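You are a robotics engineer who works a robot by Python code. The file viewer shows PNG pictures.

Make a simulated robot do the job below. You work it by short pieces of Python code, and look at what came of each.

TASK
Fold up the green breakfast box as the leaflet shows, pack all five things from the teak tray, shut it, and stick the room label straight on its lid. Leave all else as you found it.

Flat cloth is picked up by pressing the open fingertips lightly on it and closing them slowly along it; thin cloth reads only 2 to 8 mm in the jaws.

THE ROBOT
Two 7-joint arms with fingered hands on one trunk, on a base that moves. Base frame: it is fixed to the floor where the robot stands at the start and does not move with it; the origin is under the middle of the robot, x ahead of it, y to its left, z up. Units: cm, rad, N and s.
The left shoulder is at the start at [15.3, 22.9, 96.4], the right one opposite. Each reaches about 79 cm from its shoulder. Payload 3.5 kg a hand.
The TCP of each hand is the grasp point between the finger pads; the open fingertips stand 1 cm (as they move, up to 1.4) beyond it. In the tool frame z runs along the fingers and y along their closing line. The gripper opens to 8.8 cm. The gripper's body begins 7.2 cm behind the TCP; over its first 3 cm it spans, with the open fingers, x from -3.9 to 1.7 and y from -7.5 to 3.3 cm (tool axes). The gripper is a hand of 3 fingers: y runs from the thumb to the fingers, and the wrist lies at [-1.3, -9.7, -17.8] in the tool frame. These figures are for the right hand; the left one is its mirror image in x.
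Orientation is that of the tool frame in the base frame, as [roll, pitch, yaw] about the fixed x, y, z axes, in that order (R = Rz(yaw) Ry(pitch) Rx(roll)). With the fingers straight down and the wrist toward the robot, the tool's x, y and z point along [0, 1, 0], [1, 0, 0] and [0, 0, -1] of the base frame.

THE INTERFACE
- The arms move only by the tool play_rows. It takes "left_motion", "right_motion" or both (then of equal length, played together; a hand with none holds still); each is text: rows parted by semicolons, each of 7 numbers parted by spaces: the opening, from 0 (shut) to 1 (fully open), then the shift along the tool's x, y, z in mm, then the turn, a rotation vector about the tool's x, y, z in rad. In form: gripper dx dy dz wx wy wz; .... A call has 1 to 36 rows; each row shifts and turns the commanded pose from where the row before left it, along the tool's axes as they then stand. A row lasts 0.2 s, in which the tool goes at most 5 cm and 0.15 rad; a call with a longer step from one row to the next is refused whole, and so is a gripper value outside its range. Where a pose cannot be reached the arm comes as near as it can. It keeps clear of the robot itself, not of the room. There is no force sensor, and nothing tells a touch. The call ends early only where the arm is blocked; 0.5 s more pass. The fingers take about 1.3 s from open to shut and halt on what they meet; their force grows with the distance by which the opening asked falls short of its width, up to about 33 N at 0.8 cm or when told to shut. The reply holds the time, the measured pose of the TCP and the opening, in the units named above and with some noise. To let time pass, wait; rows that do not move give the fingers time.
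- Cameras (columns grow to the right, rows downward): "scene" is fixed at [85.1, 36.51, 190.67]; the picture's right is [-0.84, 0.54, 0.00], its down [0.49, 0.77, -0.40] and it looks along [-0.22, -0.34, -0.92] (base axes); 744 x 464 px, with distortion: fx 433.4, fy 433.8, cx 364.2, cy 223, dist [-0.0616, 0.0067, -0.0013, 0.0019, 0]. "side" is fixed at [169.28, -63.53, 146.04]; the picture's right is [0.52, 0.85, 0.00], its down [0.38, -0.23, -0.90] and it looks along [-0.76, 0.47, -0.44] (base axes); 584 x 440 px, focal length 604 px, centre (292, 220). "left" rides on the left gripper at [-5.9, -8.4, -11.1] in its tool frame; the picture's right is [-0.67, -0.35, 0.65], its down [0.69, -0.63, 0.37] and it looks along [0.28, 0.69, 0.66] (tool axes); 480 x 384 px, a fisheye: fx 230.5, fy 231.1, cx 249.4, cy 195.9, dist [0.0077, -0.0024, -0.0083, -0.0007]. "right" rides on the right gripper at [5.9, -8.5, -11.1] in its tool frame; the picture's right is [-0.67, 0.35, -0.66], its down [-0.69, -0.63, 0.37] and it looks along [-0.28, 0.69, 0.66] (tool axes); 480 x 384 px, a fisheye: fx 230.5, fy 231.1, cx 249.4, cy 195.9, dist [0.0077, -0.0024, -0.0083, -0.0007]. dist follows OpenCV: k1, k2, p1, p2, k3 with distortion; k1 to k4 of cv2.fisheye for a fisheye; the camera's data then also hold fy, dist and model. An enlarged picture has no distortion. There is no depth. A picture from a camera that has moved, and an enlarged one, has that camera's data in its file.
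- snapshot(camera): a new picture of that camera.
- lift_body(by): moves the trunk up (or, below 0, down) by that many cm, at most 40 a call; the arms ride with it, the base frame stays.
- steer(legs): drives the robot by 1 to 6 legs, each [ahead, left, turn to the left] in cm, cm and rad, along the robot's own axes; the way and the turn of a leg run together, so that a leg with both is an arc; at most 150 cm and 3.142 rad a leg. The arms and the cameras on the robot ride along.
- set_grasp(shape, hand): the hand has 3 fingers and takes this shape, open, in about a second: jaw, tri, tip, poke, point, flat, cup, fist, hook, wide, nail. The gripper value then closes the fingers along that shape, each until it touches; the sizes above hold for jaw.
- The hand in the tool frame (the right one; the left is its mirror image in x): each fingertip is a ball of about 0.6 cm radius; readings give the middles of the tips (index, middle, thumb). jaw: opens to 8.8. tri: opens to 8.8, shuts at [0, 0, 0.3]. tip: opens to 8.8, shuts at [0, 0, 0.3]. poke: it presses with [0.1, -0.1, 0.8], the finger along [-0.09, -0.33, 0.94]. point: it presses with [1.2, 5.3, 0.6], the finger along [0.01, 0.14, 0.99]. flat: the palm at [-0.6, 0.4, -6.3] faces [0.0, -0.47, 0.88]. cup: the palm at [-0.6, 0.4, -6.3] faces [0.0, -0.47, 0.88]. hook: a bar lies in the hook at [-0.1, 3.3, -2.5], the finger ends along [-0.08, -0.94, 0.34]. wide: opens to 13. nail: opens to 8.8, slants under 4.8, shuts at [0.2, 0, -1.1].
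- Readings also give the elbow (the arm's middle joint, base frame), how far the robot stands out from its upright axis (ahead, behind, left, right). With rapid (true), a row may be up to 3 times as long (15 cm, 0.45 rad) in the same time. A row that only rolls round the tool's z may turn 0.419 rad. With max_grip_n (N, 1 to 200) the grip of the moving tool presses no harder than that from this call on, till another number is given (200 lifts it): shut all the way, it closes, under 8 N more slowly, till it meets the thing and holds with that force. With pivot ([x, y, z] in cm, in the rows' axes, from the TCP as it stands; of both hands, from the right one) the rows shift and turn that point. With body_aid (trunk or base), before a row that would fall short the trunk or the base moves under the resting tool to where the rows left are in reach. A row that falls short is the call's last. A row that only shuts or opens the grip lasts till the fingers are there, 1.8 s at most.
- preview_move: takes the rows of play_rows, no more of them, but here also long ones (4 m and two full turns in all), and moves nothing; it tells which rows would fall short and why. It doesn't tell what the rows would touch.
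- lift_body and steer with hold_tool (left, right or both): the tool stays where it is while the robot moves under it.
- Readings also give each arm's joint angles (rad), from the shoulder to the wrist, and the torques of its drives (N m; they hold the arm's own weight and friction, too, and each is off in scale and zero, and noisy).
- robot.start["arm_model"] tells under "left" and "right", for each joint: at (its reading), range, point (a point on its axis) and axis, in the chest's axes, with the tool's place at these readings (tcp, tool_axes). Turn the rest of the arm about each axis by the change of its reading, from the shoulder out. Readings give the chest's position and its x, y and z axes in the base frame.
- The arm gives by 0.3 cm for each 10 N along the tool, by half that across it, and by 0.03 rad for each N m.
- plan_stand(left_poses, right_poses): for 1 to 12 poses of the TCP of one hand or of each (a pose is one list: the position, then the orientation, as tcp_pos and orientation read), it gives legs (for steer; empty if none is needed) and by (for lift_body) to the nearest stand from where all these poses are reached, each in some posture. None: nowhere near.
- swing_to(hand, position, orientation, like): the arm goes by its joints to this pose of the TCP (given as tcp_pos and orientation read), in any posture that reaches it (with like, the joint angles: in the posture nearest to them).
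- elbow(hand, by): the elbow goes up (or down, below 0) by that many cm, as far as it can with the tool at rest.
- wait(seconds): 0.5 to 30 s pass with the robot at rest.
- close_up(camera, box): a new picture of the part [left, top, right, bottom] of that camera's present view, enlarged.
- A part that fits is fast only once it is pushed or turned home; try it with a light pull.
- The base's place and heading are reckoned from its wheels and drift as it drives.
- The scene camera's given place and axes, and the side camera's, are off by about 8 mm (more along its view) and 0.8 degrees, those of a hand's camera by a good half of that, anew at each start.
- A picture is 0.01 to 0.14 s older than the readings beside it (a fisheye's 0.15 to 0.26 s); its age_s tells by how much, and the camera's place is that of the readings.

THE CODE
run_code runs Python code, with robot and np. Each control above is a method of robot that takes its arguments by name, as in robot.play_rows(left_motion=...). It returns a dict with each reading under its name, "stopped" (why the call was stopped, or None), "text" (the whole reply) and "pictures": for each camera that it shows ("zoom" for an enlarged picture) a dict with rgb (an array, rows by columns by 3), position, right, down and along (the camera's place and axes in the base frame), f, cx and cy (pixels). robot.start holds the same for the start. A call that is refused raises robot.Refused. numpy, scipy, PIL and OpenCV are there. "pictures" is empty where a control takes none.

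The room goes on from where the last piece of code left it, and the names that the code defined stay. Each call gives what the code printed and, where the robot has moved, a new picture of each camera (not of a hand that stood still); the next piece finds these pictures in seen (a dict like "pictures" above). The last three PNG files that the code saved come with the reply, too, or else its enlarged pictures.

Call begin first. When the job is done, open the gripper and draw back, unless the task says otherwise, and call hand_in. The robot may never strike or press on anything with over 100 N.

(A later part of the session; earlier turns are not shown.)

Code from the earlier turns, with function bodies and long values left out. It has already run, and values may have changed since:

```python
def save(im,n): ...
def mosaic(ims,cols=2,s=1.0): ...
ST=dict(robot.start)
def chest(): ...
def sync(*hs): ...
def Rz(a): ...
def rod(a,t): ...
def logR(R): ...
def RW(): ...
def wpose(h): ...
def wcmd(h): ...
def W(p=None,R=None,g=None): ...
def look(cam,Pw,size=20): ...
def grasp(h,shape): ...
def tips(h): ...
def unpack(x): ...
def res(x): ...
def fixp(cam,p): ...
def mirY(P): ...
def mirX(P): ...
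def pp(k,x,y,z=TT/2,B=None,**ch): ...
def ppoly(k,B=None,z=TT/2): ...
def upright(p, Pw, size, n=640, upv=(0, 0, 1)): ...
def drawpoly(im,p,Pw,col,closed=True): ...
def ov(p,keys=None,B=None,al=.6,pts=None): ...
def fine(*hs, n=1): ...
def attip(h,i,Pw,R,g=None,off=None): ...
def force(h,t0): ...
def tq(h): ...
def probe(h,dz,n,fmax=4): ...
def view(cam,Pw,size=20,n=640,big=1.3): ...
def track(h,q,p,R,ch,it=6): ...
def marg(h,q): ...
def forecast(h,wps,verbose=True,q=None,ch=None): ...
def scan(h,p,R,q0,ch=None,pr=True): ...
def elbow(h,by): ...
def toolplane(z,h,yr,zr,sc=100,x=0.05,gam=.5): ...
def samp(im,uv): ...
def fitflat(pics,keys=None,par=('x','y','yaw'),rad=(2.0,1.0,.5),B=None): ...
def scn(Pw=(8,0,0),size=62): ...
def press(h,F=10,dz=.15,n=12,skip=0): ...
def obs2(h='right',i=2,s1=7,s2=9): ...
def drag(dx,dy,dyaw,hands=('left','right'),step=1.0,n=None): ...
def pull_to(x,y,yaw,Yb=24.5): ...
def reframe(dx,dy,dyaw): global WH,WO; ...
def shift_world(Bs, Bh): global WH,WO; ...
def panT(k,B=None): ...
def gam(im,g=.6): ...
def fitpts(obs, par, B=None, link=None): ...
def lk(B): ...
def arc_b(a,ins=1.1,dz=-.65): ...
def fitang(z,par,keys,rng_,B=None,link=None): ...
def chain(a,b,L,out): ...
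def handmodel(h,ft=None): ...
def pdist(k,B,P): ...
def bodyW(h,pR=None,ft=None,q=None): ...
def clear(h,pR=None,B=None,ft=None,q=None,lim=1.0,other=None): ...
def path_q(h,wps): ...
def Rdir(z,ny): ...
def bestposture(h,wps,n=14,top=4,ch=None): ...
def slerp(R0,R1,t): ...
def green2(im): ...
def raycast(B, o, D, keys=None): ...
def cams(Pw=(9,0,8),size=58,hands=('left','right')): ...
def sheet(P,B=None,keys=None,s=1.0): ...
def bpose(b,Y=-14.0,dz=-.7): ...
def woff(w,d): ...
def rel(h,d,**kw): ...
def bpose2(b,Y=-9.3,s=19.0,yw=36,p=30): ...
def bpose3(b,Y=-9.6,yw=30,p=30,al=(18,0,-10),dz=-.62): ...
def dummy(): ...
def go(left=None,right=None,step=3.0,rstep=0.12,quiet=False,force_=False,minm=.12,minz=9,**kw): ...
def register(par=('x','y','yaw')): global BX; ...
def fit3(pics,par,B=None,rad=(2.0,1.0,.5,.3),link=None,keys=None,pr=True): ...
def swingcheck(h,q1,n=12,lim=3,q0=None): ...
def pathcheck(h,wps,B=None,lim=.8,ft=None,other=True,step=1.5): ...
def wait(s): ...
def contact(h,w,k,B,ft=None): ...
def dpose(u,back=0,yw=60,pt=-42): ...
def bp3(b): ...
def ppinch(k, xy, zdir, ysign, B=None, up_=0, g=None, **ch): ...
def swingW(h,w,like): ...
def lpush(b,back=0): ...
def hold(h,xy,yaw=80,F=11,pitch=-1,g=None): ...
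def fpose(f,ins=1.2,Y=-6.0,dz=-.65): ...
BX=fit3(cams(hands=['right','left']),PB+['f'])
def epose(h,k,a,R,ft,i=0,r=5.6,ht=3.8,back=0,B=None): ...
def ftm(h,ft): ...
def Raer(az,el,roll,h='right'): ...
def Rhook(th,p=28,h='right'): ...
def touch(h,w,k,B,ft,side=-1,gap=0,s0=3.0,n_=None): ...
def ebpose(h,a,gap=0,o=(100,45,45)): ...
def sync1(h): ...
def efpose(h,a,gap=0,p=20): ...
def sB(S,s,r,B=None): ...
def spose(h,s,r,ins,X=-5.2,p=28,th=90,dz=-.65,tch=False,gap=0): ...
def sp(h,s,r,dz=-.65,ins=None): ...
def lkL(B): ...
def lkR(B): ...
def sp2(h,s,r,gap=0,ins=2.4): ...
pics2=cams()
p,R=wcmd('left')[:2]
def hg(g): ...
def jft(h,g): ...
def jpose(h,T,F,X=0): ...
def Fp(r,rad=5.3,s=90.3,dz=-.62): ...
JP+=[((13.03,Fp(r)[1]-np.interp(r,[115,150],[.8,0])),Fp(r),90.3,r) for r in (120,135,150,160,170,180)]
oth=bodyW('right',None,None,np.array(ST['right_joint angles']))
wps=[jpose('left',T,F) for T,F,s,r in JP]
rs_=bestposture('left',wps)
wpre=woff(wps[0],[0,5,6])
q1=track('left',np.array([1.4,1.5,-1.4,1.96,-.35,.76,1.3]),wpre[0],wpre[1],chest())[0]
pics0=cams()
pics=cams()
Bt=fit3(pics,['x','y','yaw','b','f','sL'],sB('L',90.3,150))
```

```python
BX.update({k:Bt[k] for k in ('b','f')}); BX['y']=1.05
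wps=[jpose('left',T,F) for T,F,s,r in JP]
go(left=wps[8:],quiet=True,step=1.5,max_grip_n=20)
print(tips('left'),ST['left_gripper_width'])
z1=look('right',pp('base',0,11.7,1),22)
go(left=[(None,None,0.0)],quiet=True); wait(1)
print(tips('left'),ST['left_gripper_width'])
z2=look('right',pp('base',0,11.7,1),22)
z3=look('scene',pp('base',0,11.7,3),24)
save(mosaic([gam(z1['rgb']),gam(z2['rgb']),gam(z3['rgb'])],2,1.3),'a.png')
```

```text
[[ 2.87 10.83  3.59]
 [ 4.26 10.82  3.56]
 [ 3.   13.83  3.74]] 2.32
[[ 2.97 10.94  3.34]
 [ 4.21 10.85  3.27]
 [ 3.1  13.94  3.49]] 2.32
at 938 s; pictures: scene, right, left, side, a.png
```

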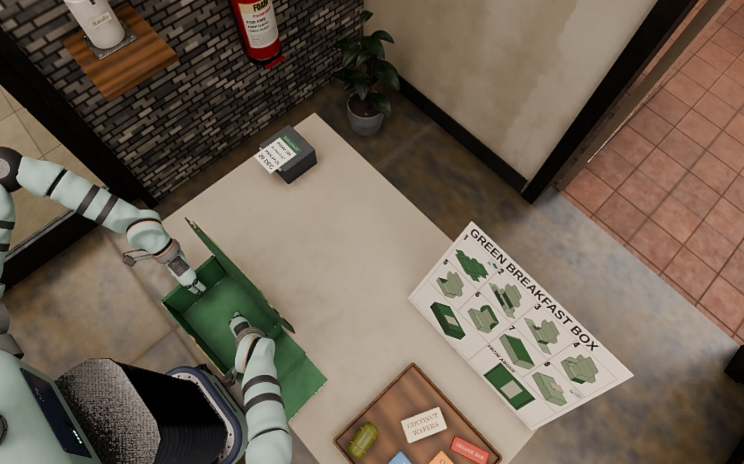

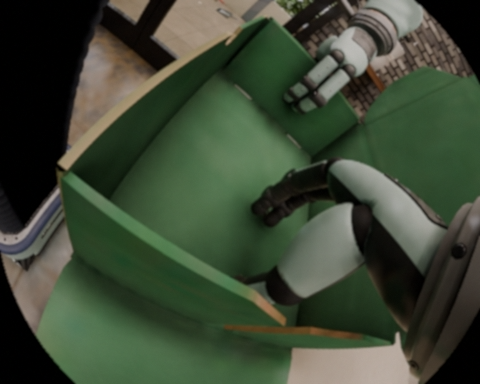

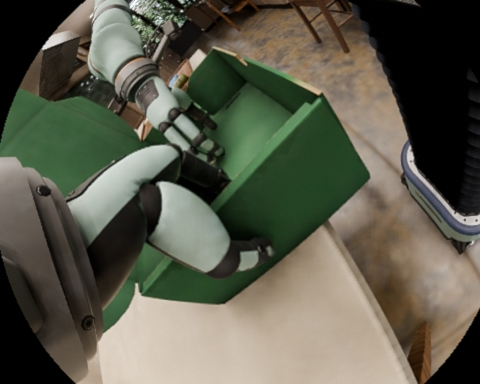

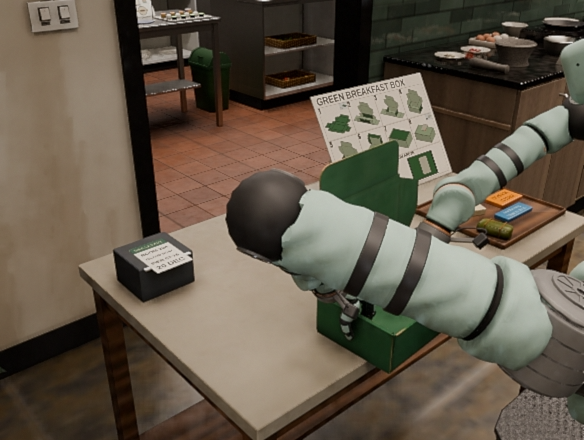

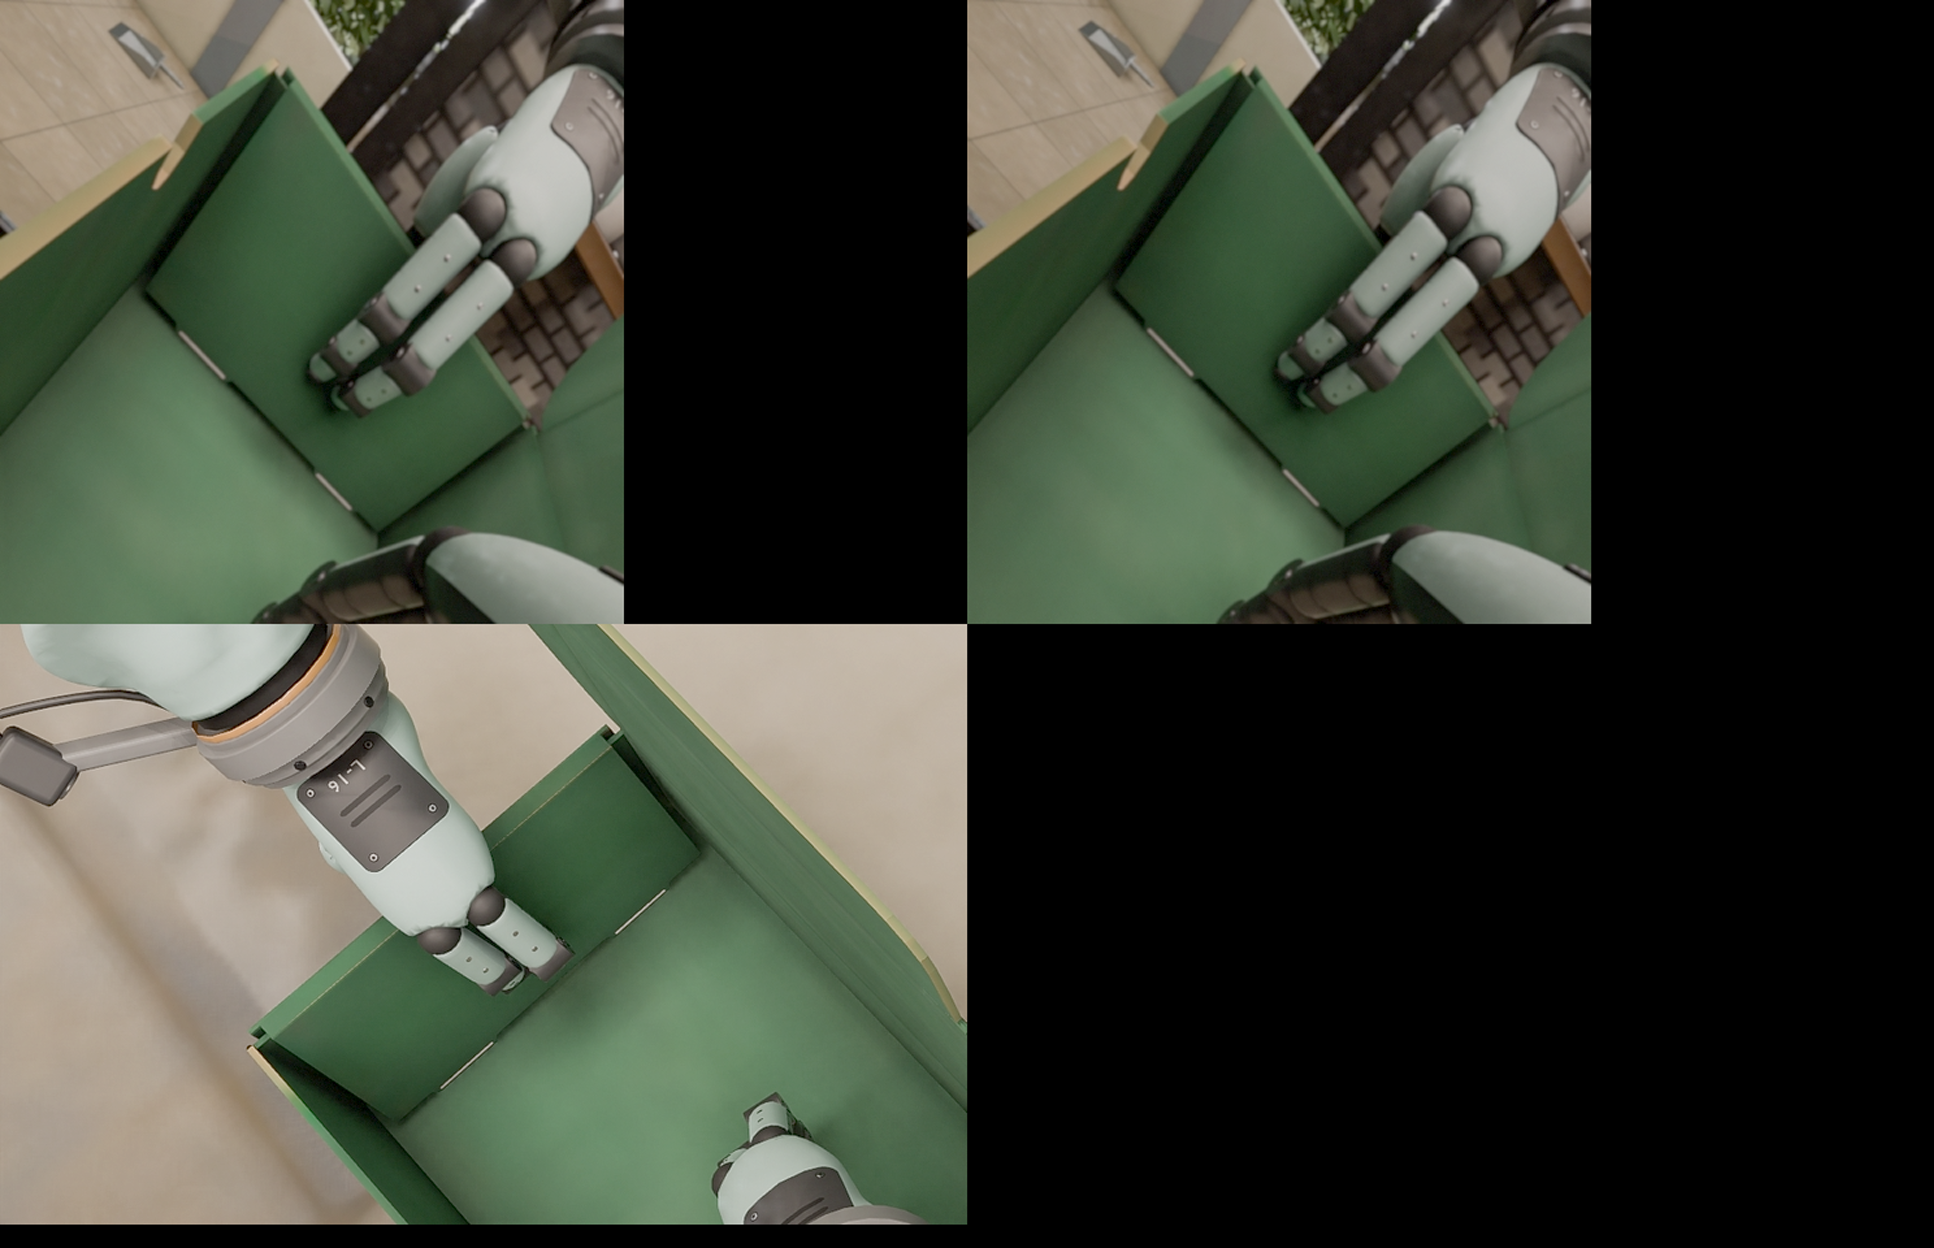

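```python
print(wpose('left')[0],wcmd('left')[0],np.degrees(logR(wcmd('left')[1].T@wpose('left')[1])),ST['left_fingertips'])
for r in (160,165,170):
    B=sB('L',90.3,r); print(r,pp('iL',4,28.8,B=dict(B,x=0,y=0,yaw=0)),Fp(r,4.8))
z3=look('scene',pp('base',0,11.,1),20); z2=look('right',pp('base',0,11,1),18)
save(mosaic([gam(ov(z3,['iL','base','sL'],sB('L',90.3,166))),gam(ov(z2,['iL','base','sL'],sB('L',90.3,166)))],2,1.3),'a.png')
```

```text
[ 3.21 12.66  3.54] [ 3.13 13.06  2.94] [-0.66  0.97 -0.12] [[-0.37, 1.7, 0.21], [0.86, 1.88, 0.3], [-0.01, -1.28, 0.03]]
160 [4.   9.03 0.54] (np.float64(9.449996970195183), np.float64(3.8411557458627286))
165 [4.   9.7  0.31] (np.float64(9.82810824612761), np.float64(3.63488508575238))
170 [ 4.   10.38  0.14] (np.float64(10.221771846015473), np.float64(3.462435023670018))
at 938 s; pictures: a.png
```

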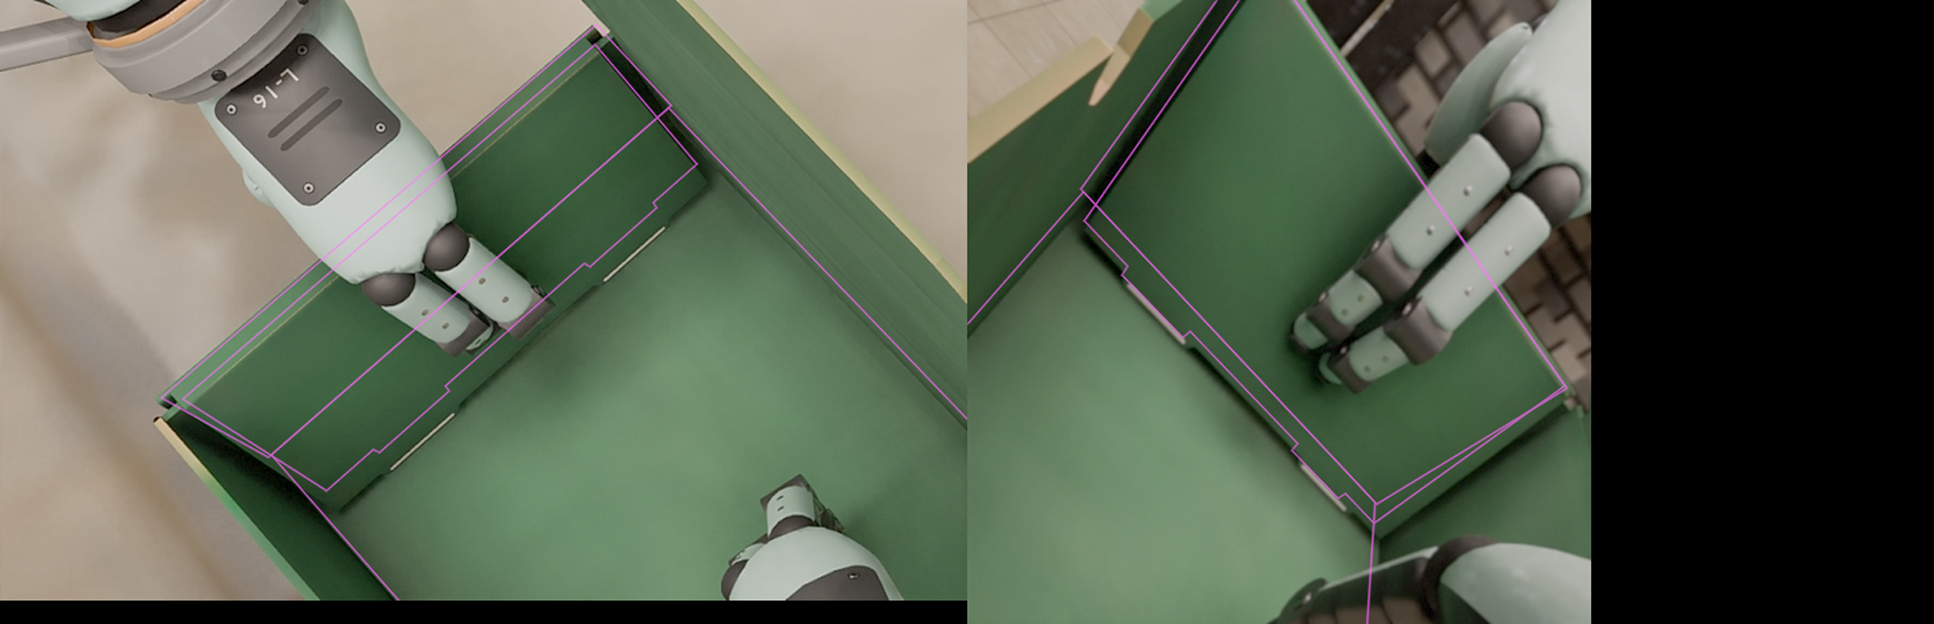

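```python
p,R=wcmd('left')[:2]
ax=Rz(BX['yaw'])@[1.,0,0]
go(left=[W(p+[0,-.2,.6],R,0.0)],quiet=True,max_grip_n=200); print(tips('left'),ST['left_gripper_width'],wpose('left')[0]-wcmd('left')[0])
for k in range(1,4):
    go(left=[W(p+[0,-.2,.6+.08*k],rod(ax,-np.radians(4*k))@R,0.0)],quiet=True); print(tips('left'),ST['left_gripper_width'],wpose('left')[0]-wcmd('left')[0])
    if ST['left_gripper_width']<1.2: break
z3=look('scene',pp('base',0,11.,1),20); z2=look('right',pp('base',0,11,1),18)
save(mosaic([gam(z3['rgb']),gam(z2['rgb'])],2,1.3),'a.png')
```

```text
[[ 2.81 11.21  3.54]
 [ 4.27 11.18  3.4 ]
 [ 3.11 14.08  3.59]] 2.04 [ 0.05 -0.03  0.17]
[[ 2.75 11.95  3.56]
 [ 4.21 11.88  3.43]
 [ 3.04 13.86  3.48]] 1.72 [ 0.01  0.18 -0.05]
[[ 2.73 12.02  3.7 ]
 [ 4.43 12.11  3.63]
 [ 3.08 13.58  3.78]] 1.08 [0.01 0.1  0.03]
at 940 s; pictures: scene, left, side, a.png
```

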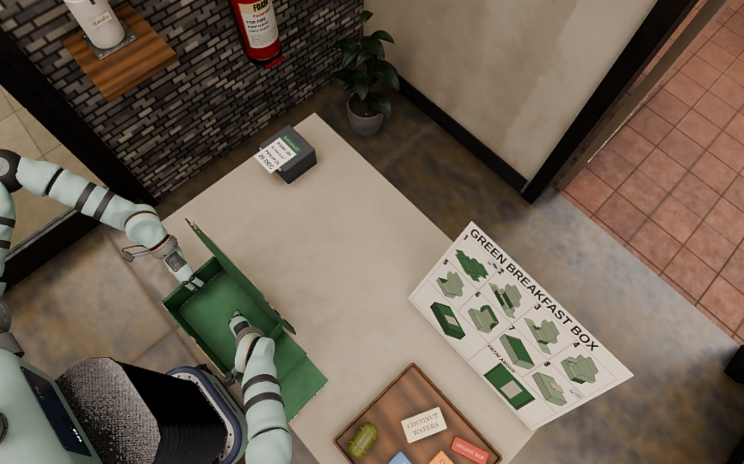

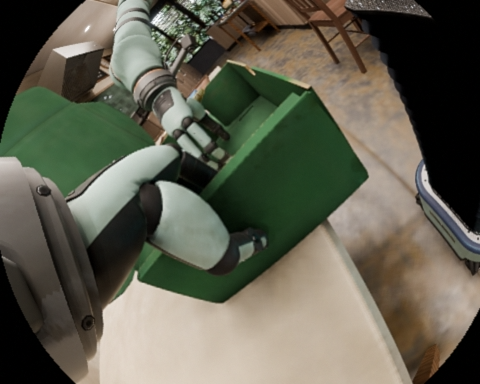

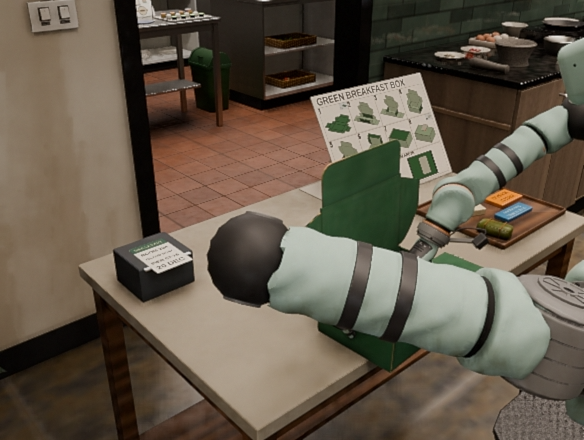

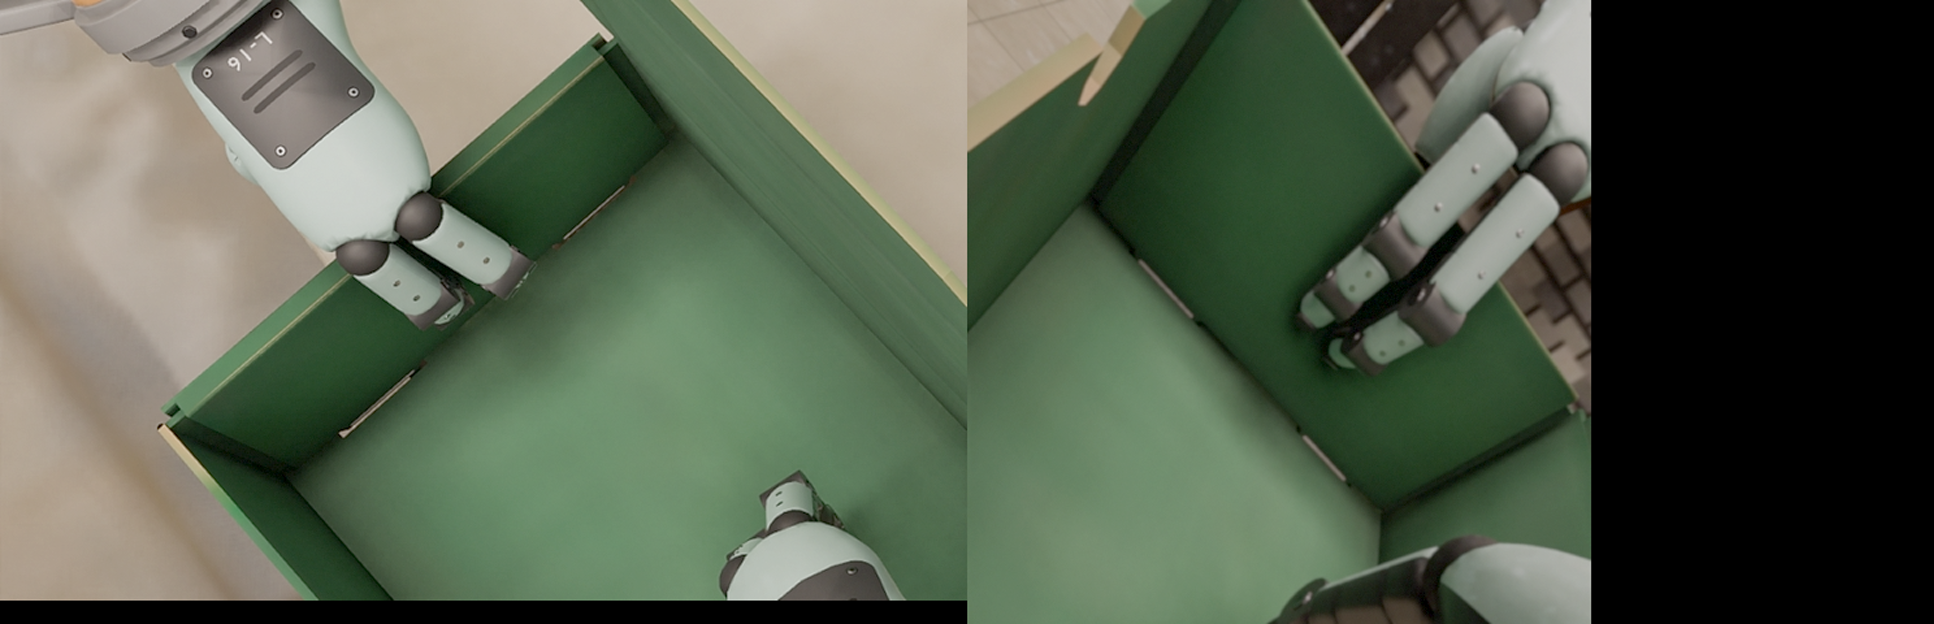

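```python
go(left=[W(p+[0,-.2,.6],rod(ax,-np.radians(3))@R,0.0),W(p+[0,-.2,.4],R,0.0)],quiet=True); print(tips('left'),ST['left_gripper_width'],wpose('left')[0]-wcmd('left')[0])
wait(20)
z3=look('scene',pp('base',0,11.,1),20); z2=look('right',pp('base',0,11,1),18)
go(left=[W(p+[0,-.2,.6],R,0.25),(None,None,.5)],quiet=True); wait(1)
z4=look('scene',pp('base',0,11.,1),20); z5=look('right',pp('base',0,11,1),18)
pics=cams(); Bt=fit3(pics,['x','y','yaw','b','f','sL'],sB('L',90,180))
save(mosaic([gam(z3['rgb']),gam(z2['rgb']),gam(z4['rgb']),gam(z5['rgb'])],2,1.2),'a.png')
```

```text
[[ 2.78 12.02  3.4 ]
 [ 4.22 12.06  3.31]
 [ 3.06 13.6   3.46]] 1.17 [-0.04  0.06  0.16]
x=3.98 y=0.83 yaw=4.0(0.1) b=87.0(0.1) f=87.9(0.3) sL=90.7(0.4) | n [82, 79, 77, 52] med 0.075
at 964 s; pictures: scene, left, side, a.png
```

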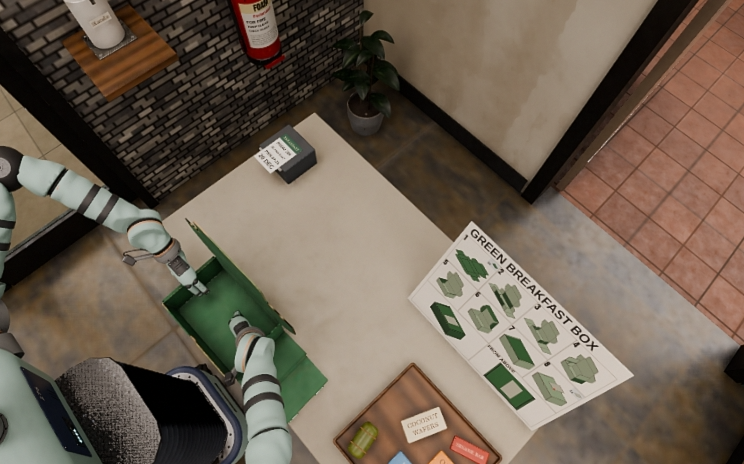

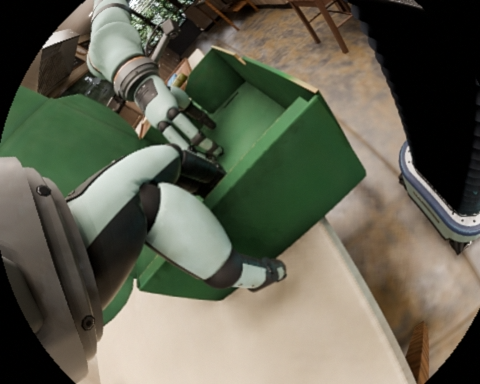

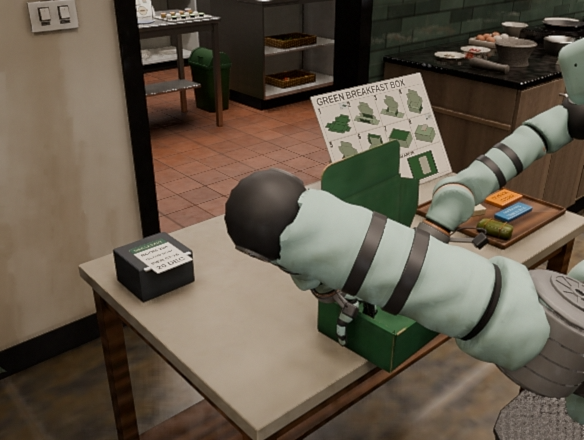

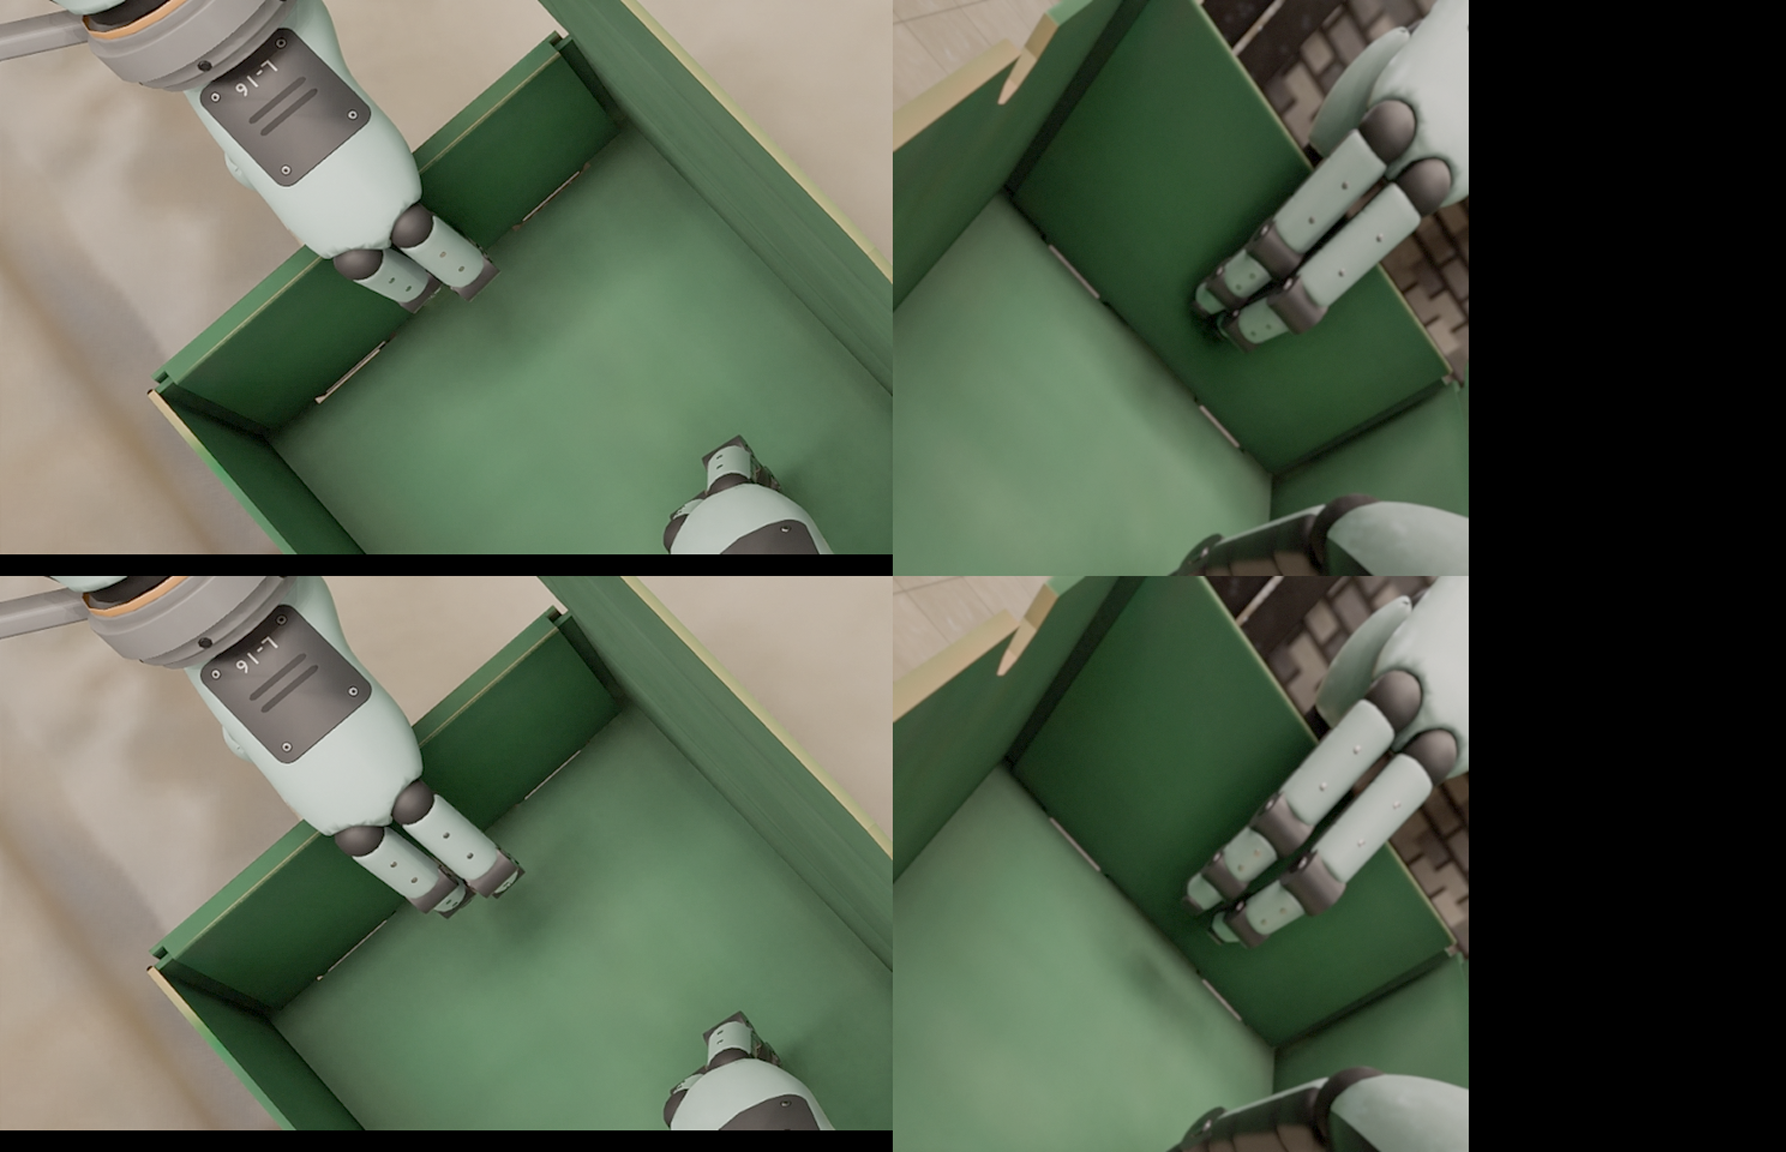

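```python
BX.update(sB('L',90.5,180)); BX.update({k:Bt[k] for k in ('x','y','yaw','b','f')})
wl=jpose('left',(12.85,3.7),(11.15,3.7))
go(left=[(wl[0],wl[1],.3),(None,None,0.)],quiet=True,max_grip_n=18); print(tips('left'))
p,R=wcmd('right')[:2]
go(right=[W(p+[0,0,1.5],R),W(p+[-1,-1,13],R),W(np.array([0,-22,17.]),R)],quiet=True)
def turnbox(h,dyaw,d=(0,0),n=4,dz=0):
    p,R=wcmd(h)[:2]; c=np.array([BX['x'],BX['y'],0.]); w=[]
    for t in np.linspace(0,1,n+1)[1:]:
        Q=Rz(dyaw*t); w.append(W(c+Q@(p-c)+t*np.r_[d,0]+[0,0,dz],Q@R))
    return w
go(left=turnbox('left',-8),quiet=True)
pics=cams(); Bt=fit3(pics,['x','y','yaw','b','f'],dict(BX,yaw=-3))
save(sheet(pics,Bt),'a.png')
```

```text
[[ 2.65 12.02  3.55]
 [ 4.18 11.95  3.55]
 [ 3.03 13.69  3.83]]
x=4.93 y=0.83 yaw=0.8(0.1) b=86.8(0.1) f=88.3(0.3) | n [93, 82, 98, 84] med 0.076
at 971 s; pictures: scene, right, left, side, a.png
```

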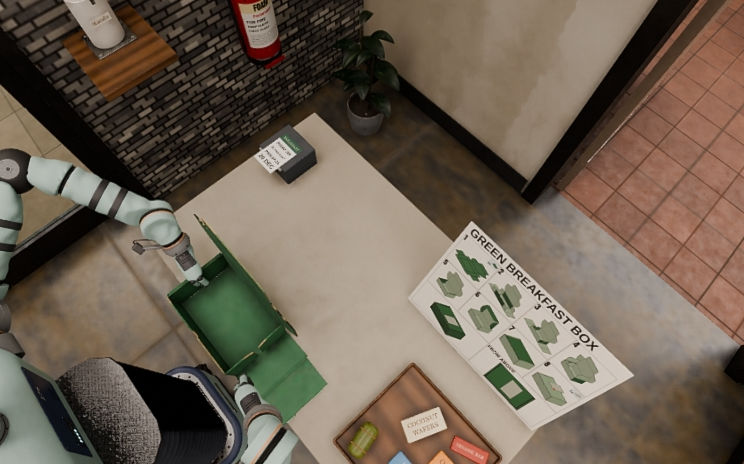

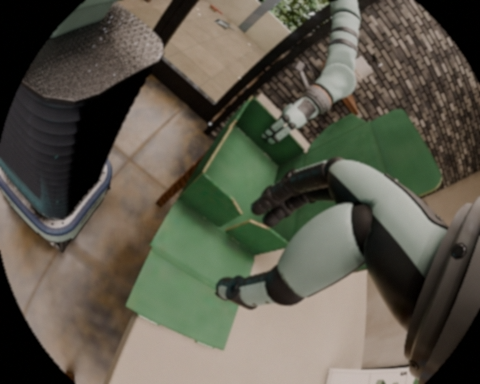

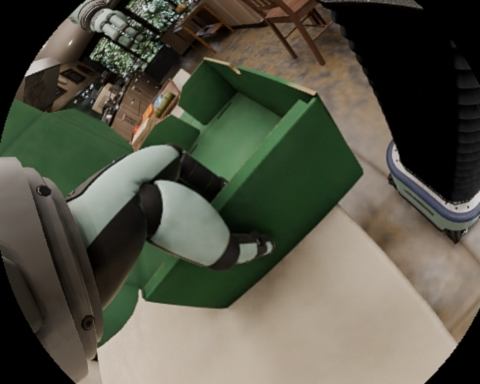

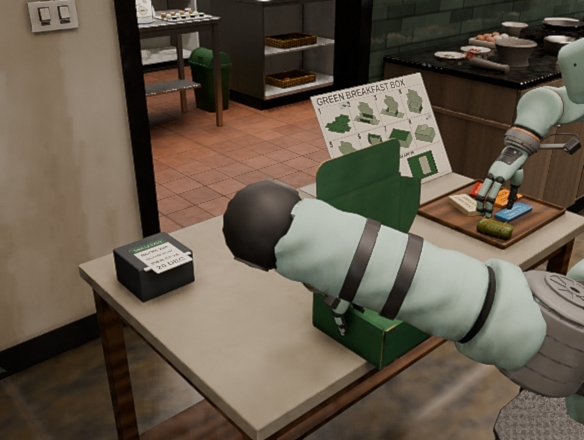

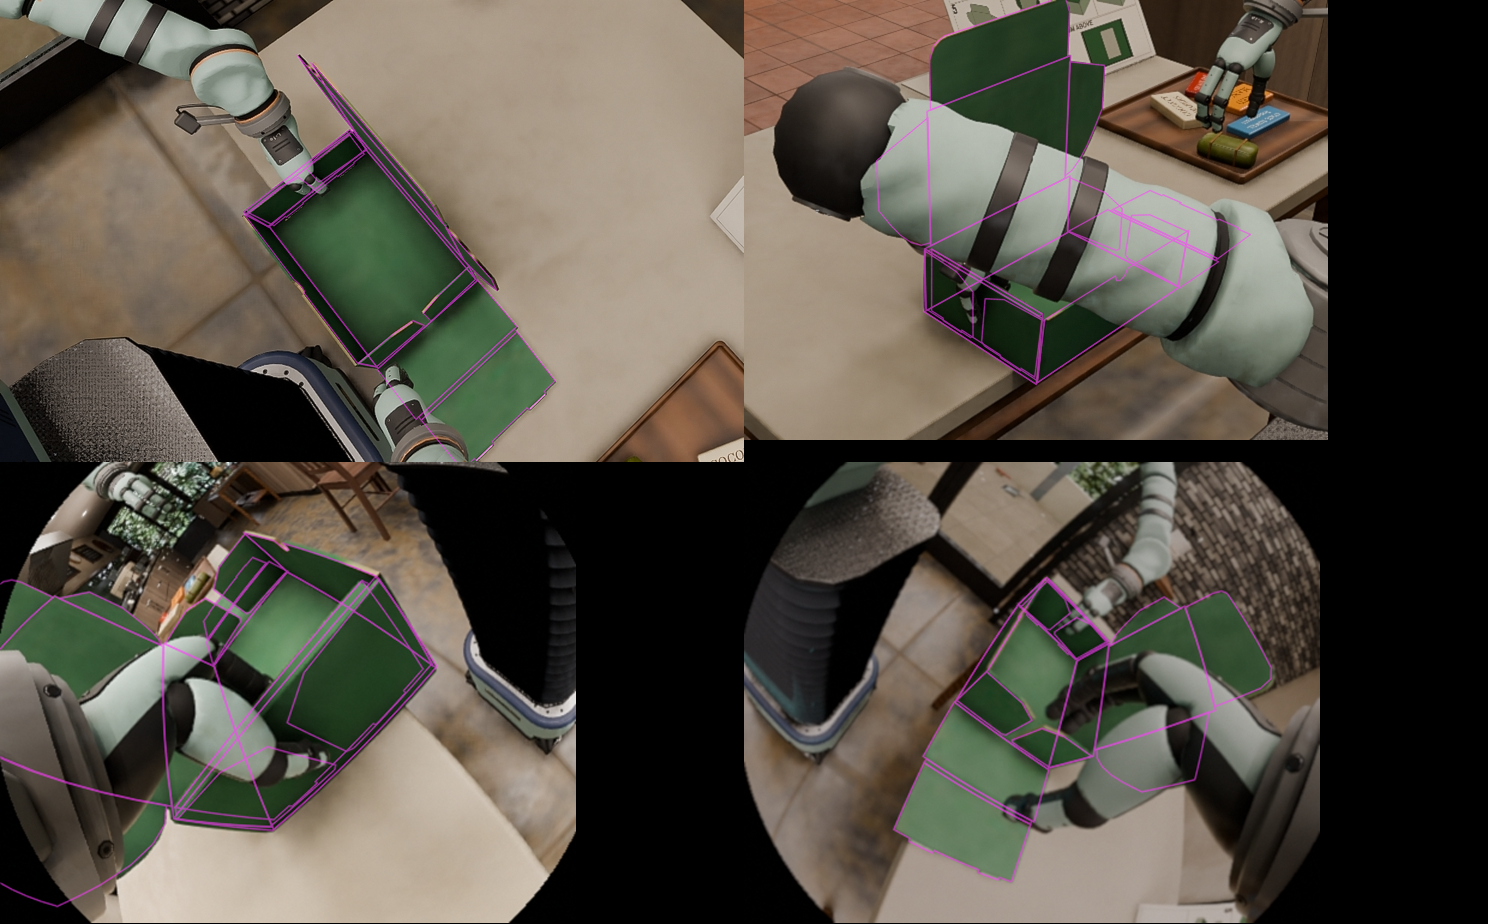

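```python
BX.update(Bt)
p,R=wcmd('left')[:2]
go(left=[W(p,Rz(-3)@R),W(p,Rz(-6)@R)],quiet=True)
pics=cams(); Bt=fit3(pics,['x','y','yaw','b','f'],dict(BX,yaw=-2,x=4.3))
print(pp('iR',-7.33,-28.48,B=Bt)); save(sheet(pics,Bt),'a.png')
```

```text
x=4.62 y=0.92 yaw=-0.4(0.1) b=86.9(0.1) f=87.7(0.4) | n [89, 76, 95, 82] med 0.094
[ -2.93 -27.5    0.1 ]
at 971 s; pictures: scene, left, side, a.png
```

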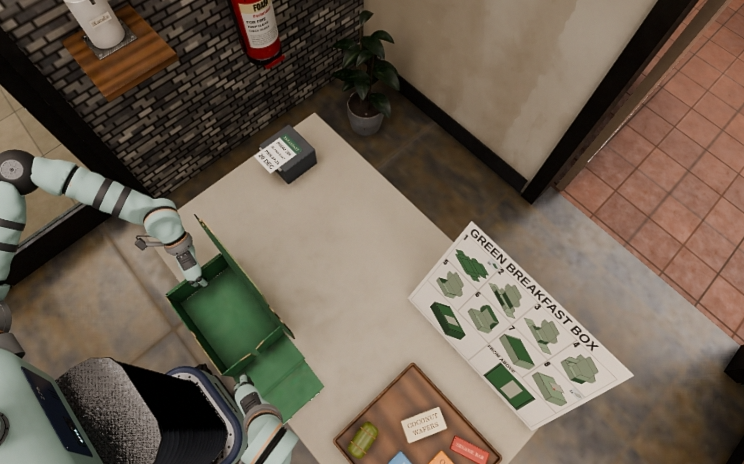

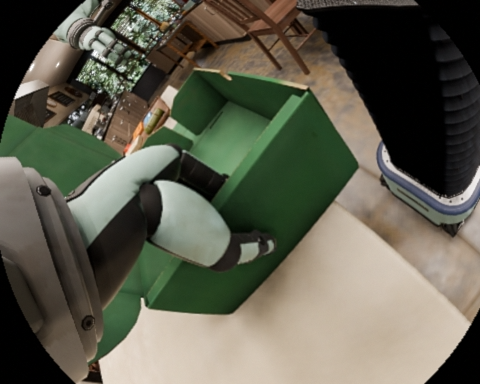

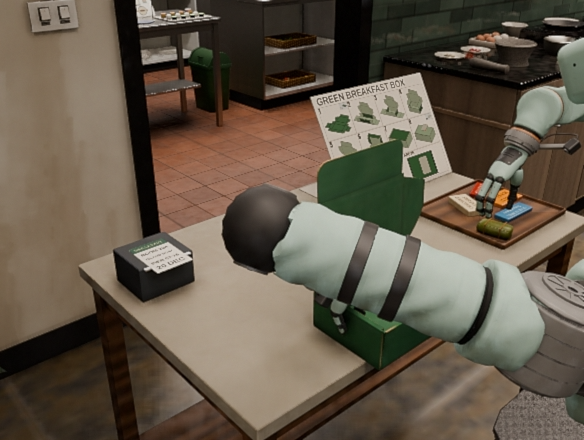

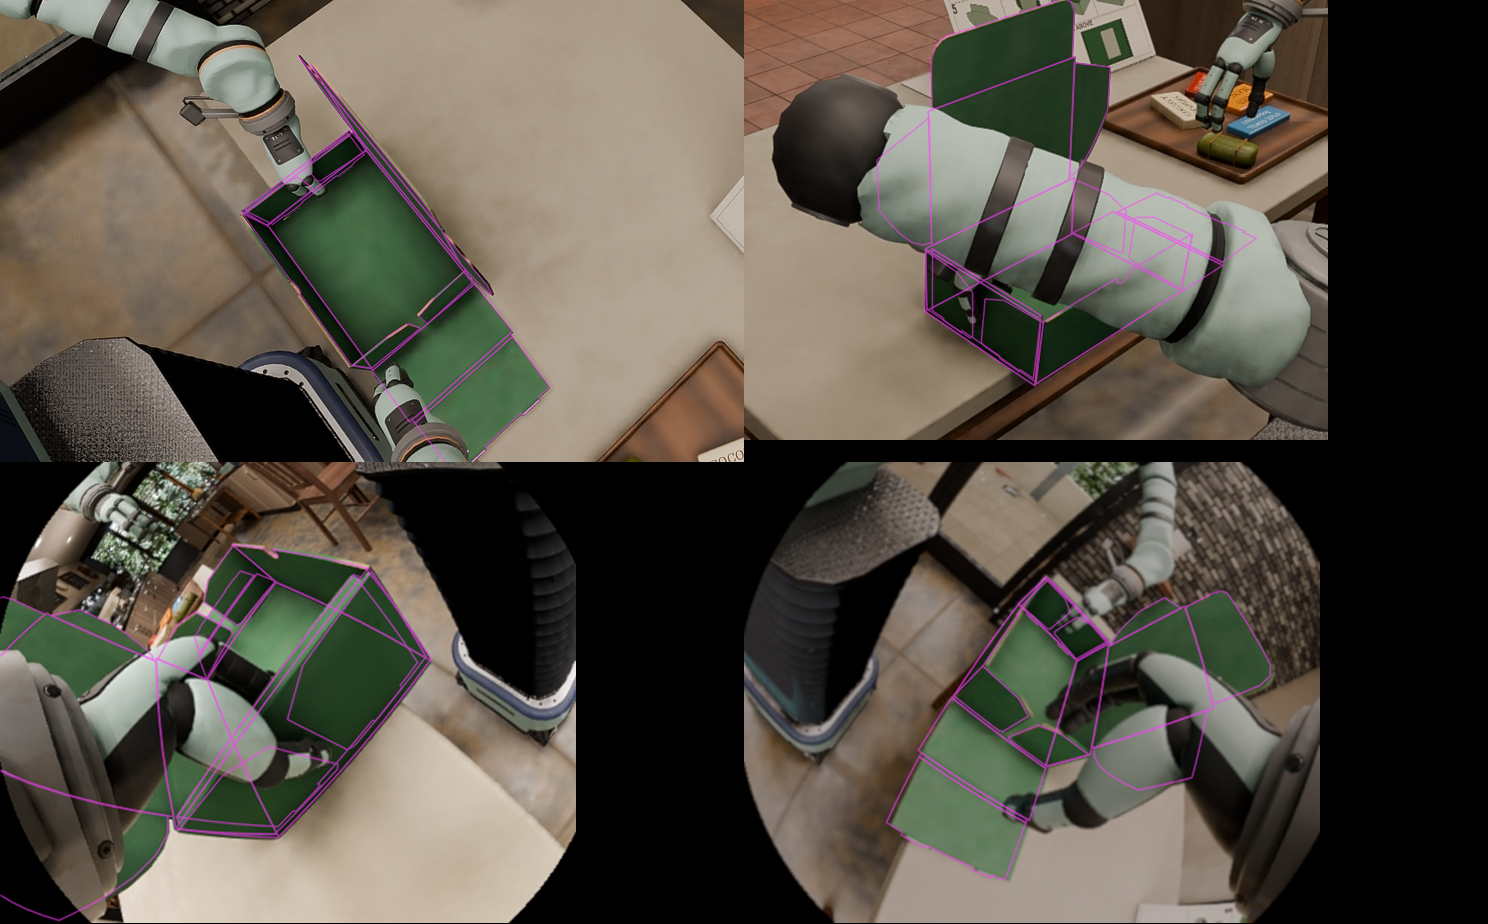

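```python
BX.update(Bt)
wr=jpose('right',(13.6,5.0),(10.5,5.0),X=-3.2)
pre=[woff(wr,[0,0,9]),wr]
pathcheck('right',pre,ft=jft('right',wr[2])); forecast('right',pre)
go(right=[pre[0]],quiet=True); go(right=[wr],quiet=True); fine('right')
go(right=[(None,None,0.05)],quiet=True,max_grip_n=8); print(tips('right'))
p,R=wcmd('right')[:2]; c=wcmd('left')[0]*[1,1,0]
go(right=[W(c+Rz(-a)@(p-c),Rz(-a)@R) for a in (1.2,2.4,3.6,4.6)],quiet=True)
go(right=[(None,None,0.35)],quiet=True,max_grip_n=200)
pics=cams(); Bt=fit3(pics,['x','y','yaw','b','f'],dict(BX,yaw=-4.5,x=3.8))
print(pp('iR',-7.33,-28.48,B=Bt)); save(sheet(pics,Bt),'a.png')
```

```text
right rows 14 {'thbtip-efR': (0.8, 12)}
right {'margin': 0.41, 'joint': 4.0, 'row': 0.0, 'n': 7.0, 'elbowZ': 35.4, 'err': 0.0, 'sv': 7.2} end q [ 1.85  1.24 -1.81  2.06 -1.19  0.66  2.21] elbow [-10.86 -43.01  35.38]
[[  0.69 -10.25   4.75]
 [  2.21 -10.34   4.77]
 [  1.17 -11.78   5.03]]
x=3.61 y=0.93 yaw=-6.9(0.1) b=86.8(0.1) f=87.6(0.4) | n [58, 82, 98, 70] med 0.092
[ -7.08 -26.46   0.1 ]
at 978 s; pictures: scene, right, side, a.png
```

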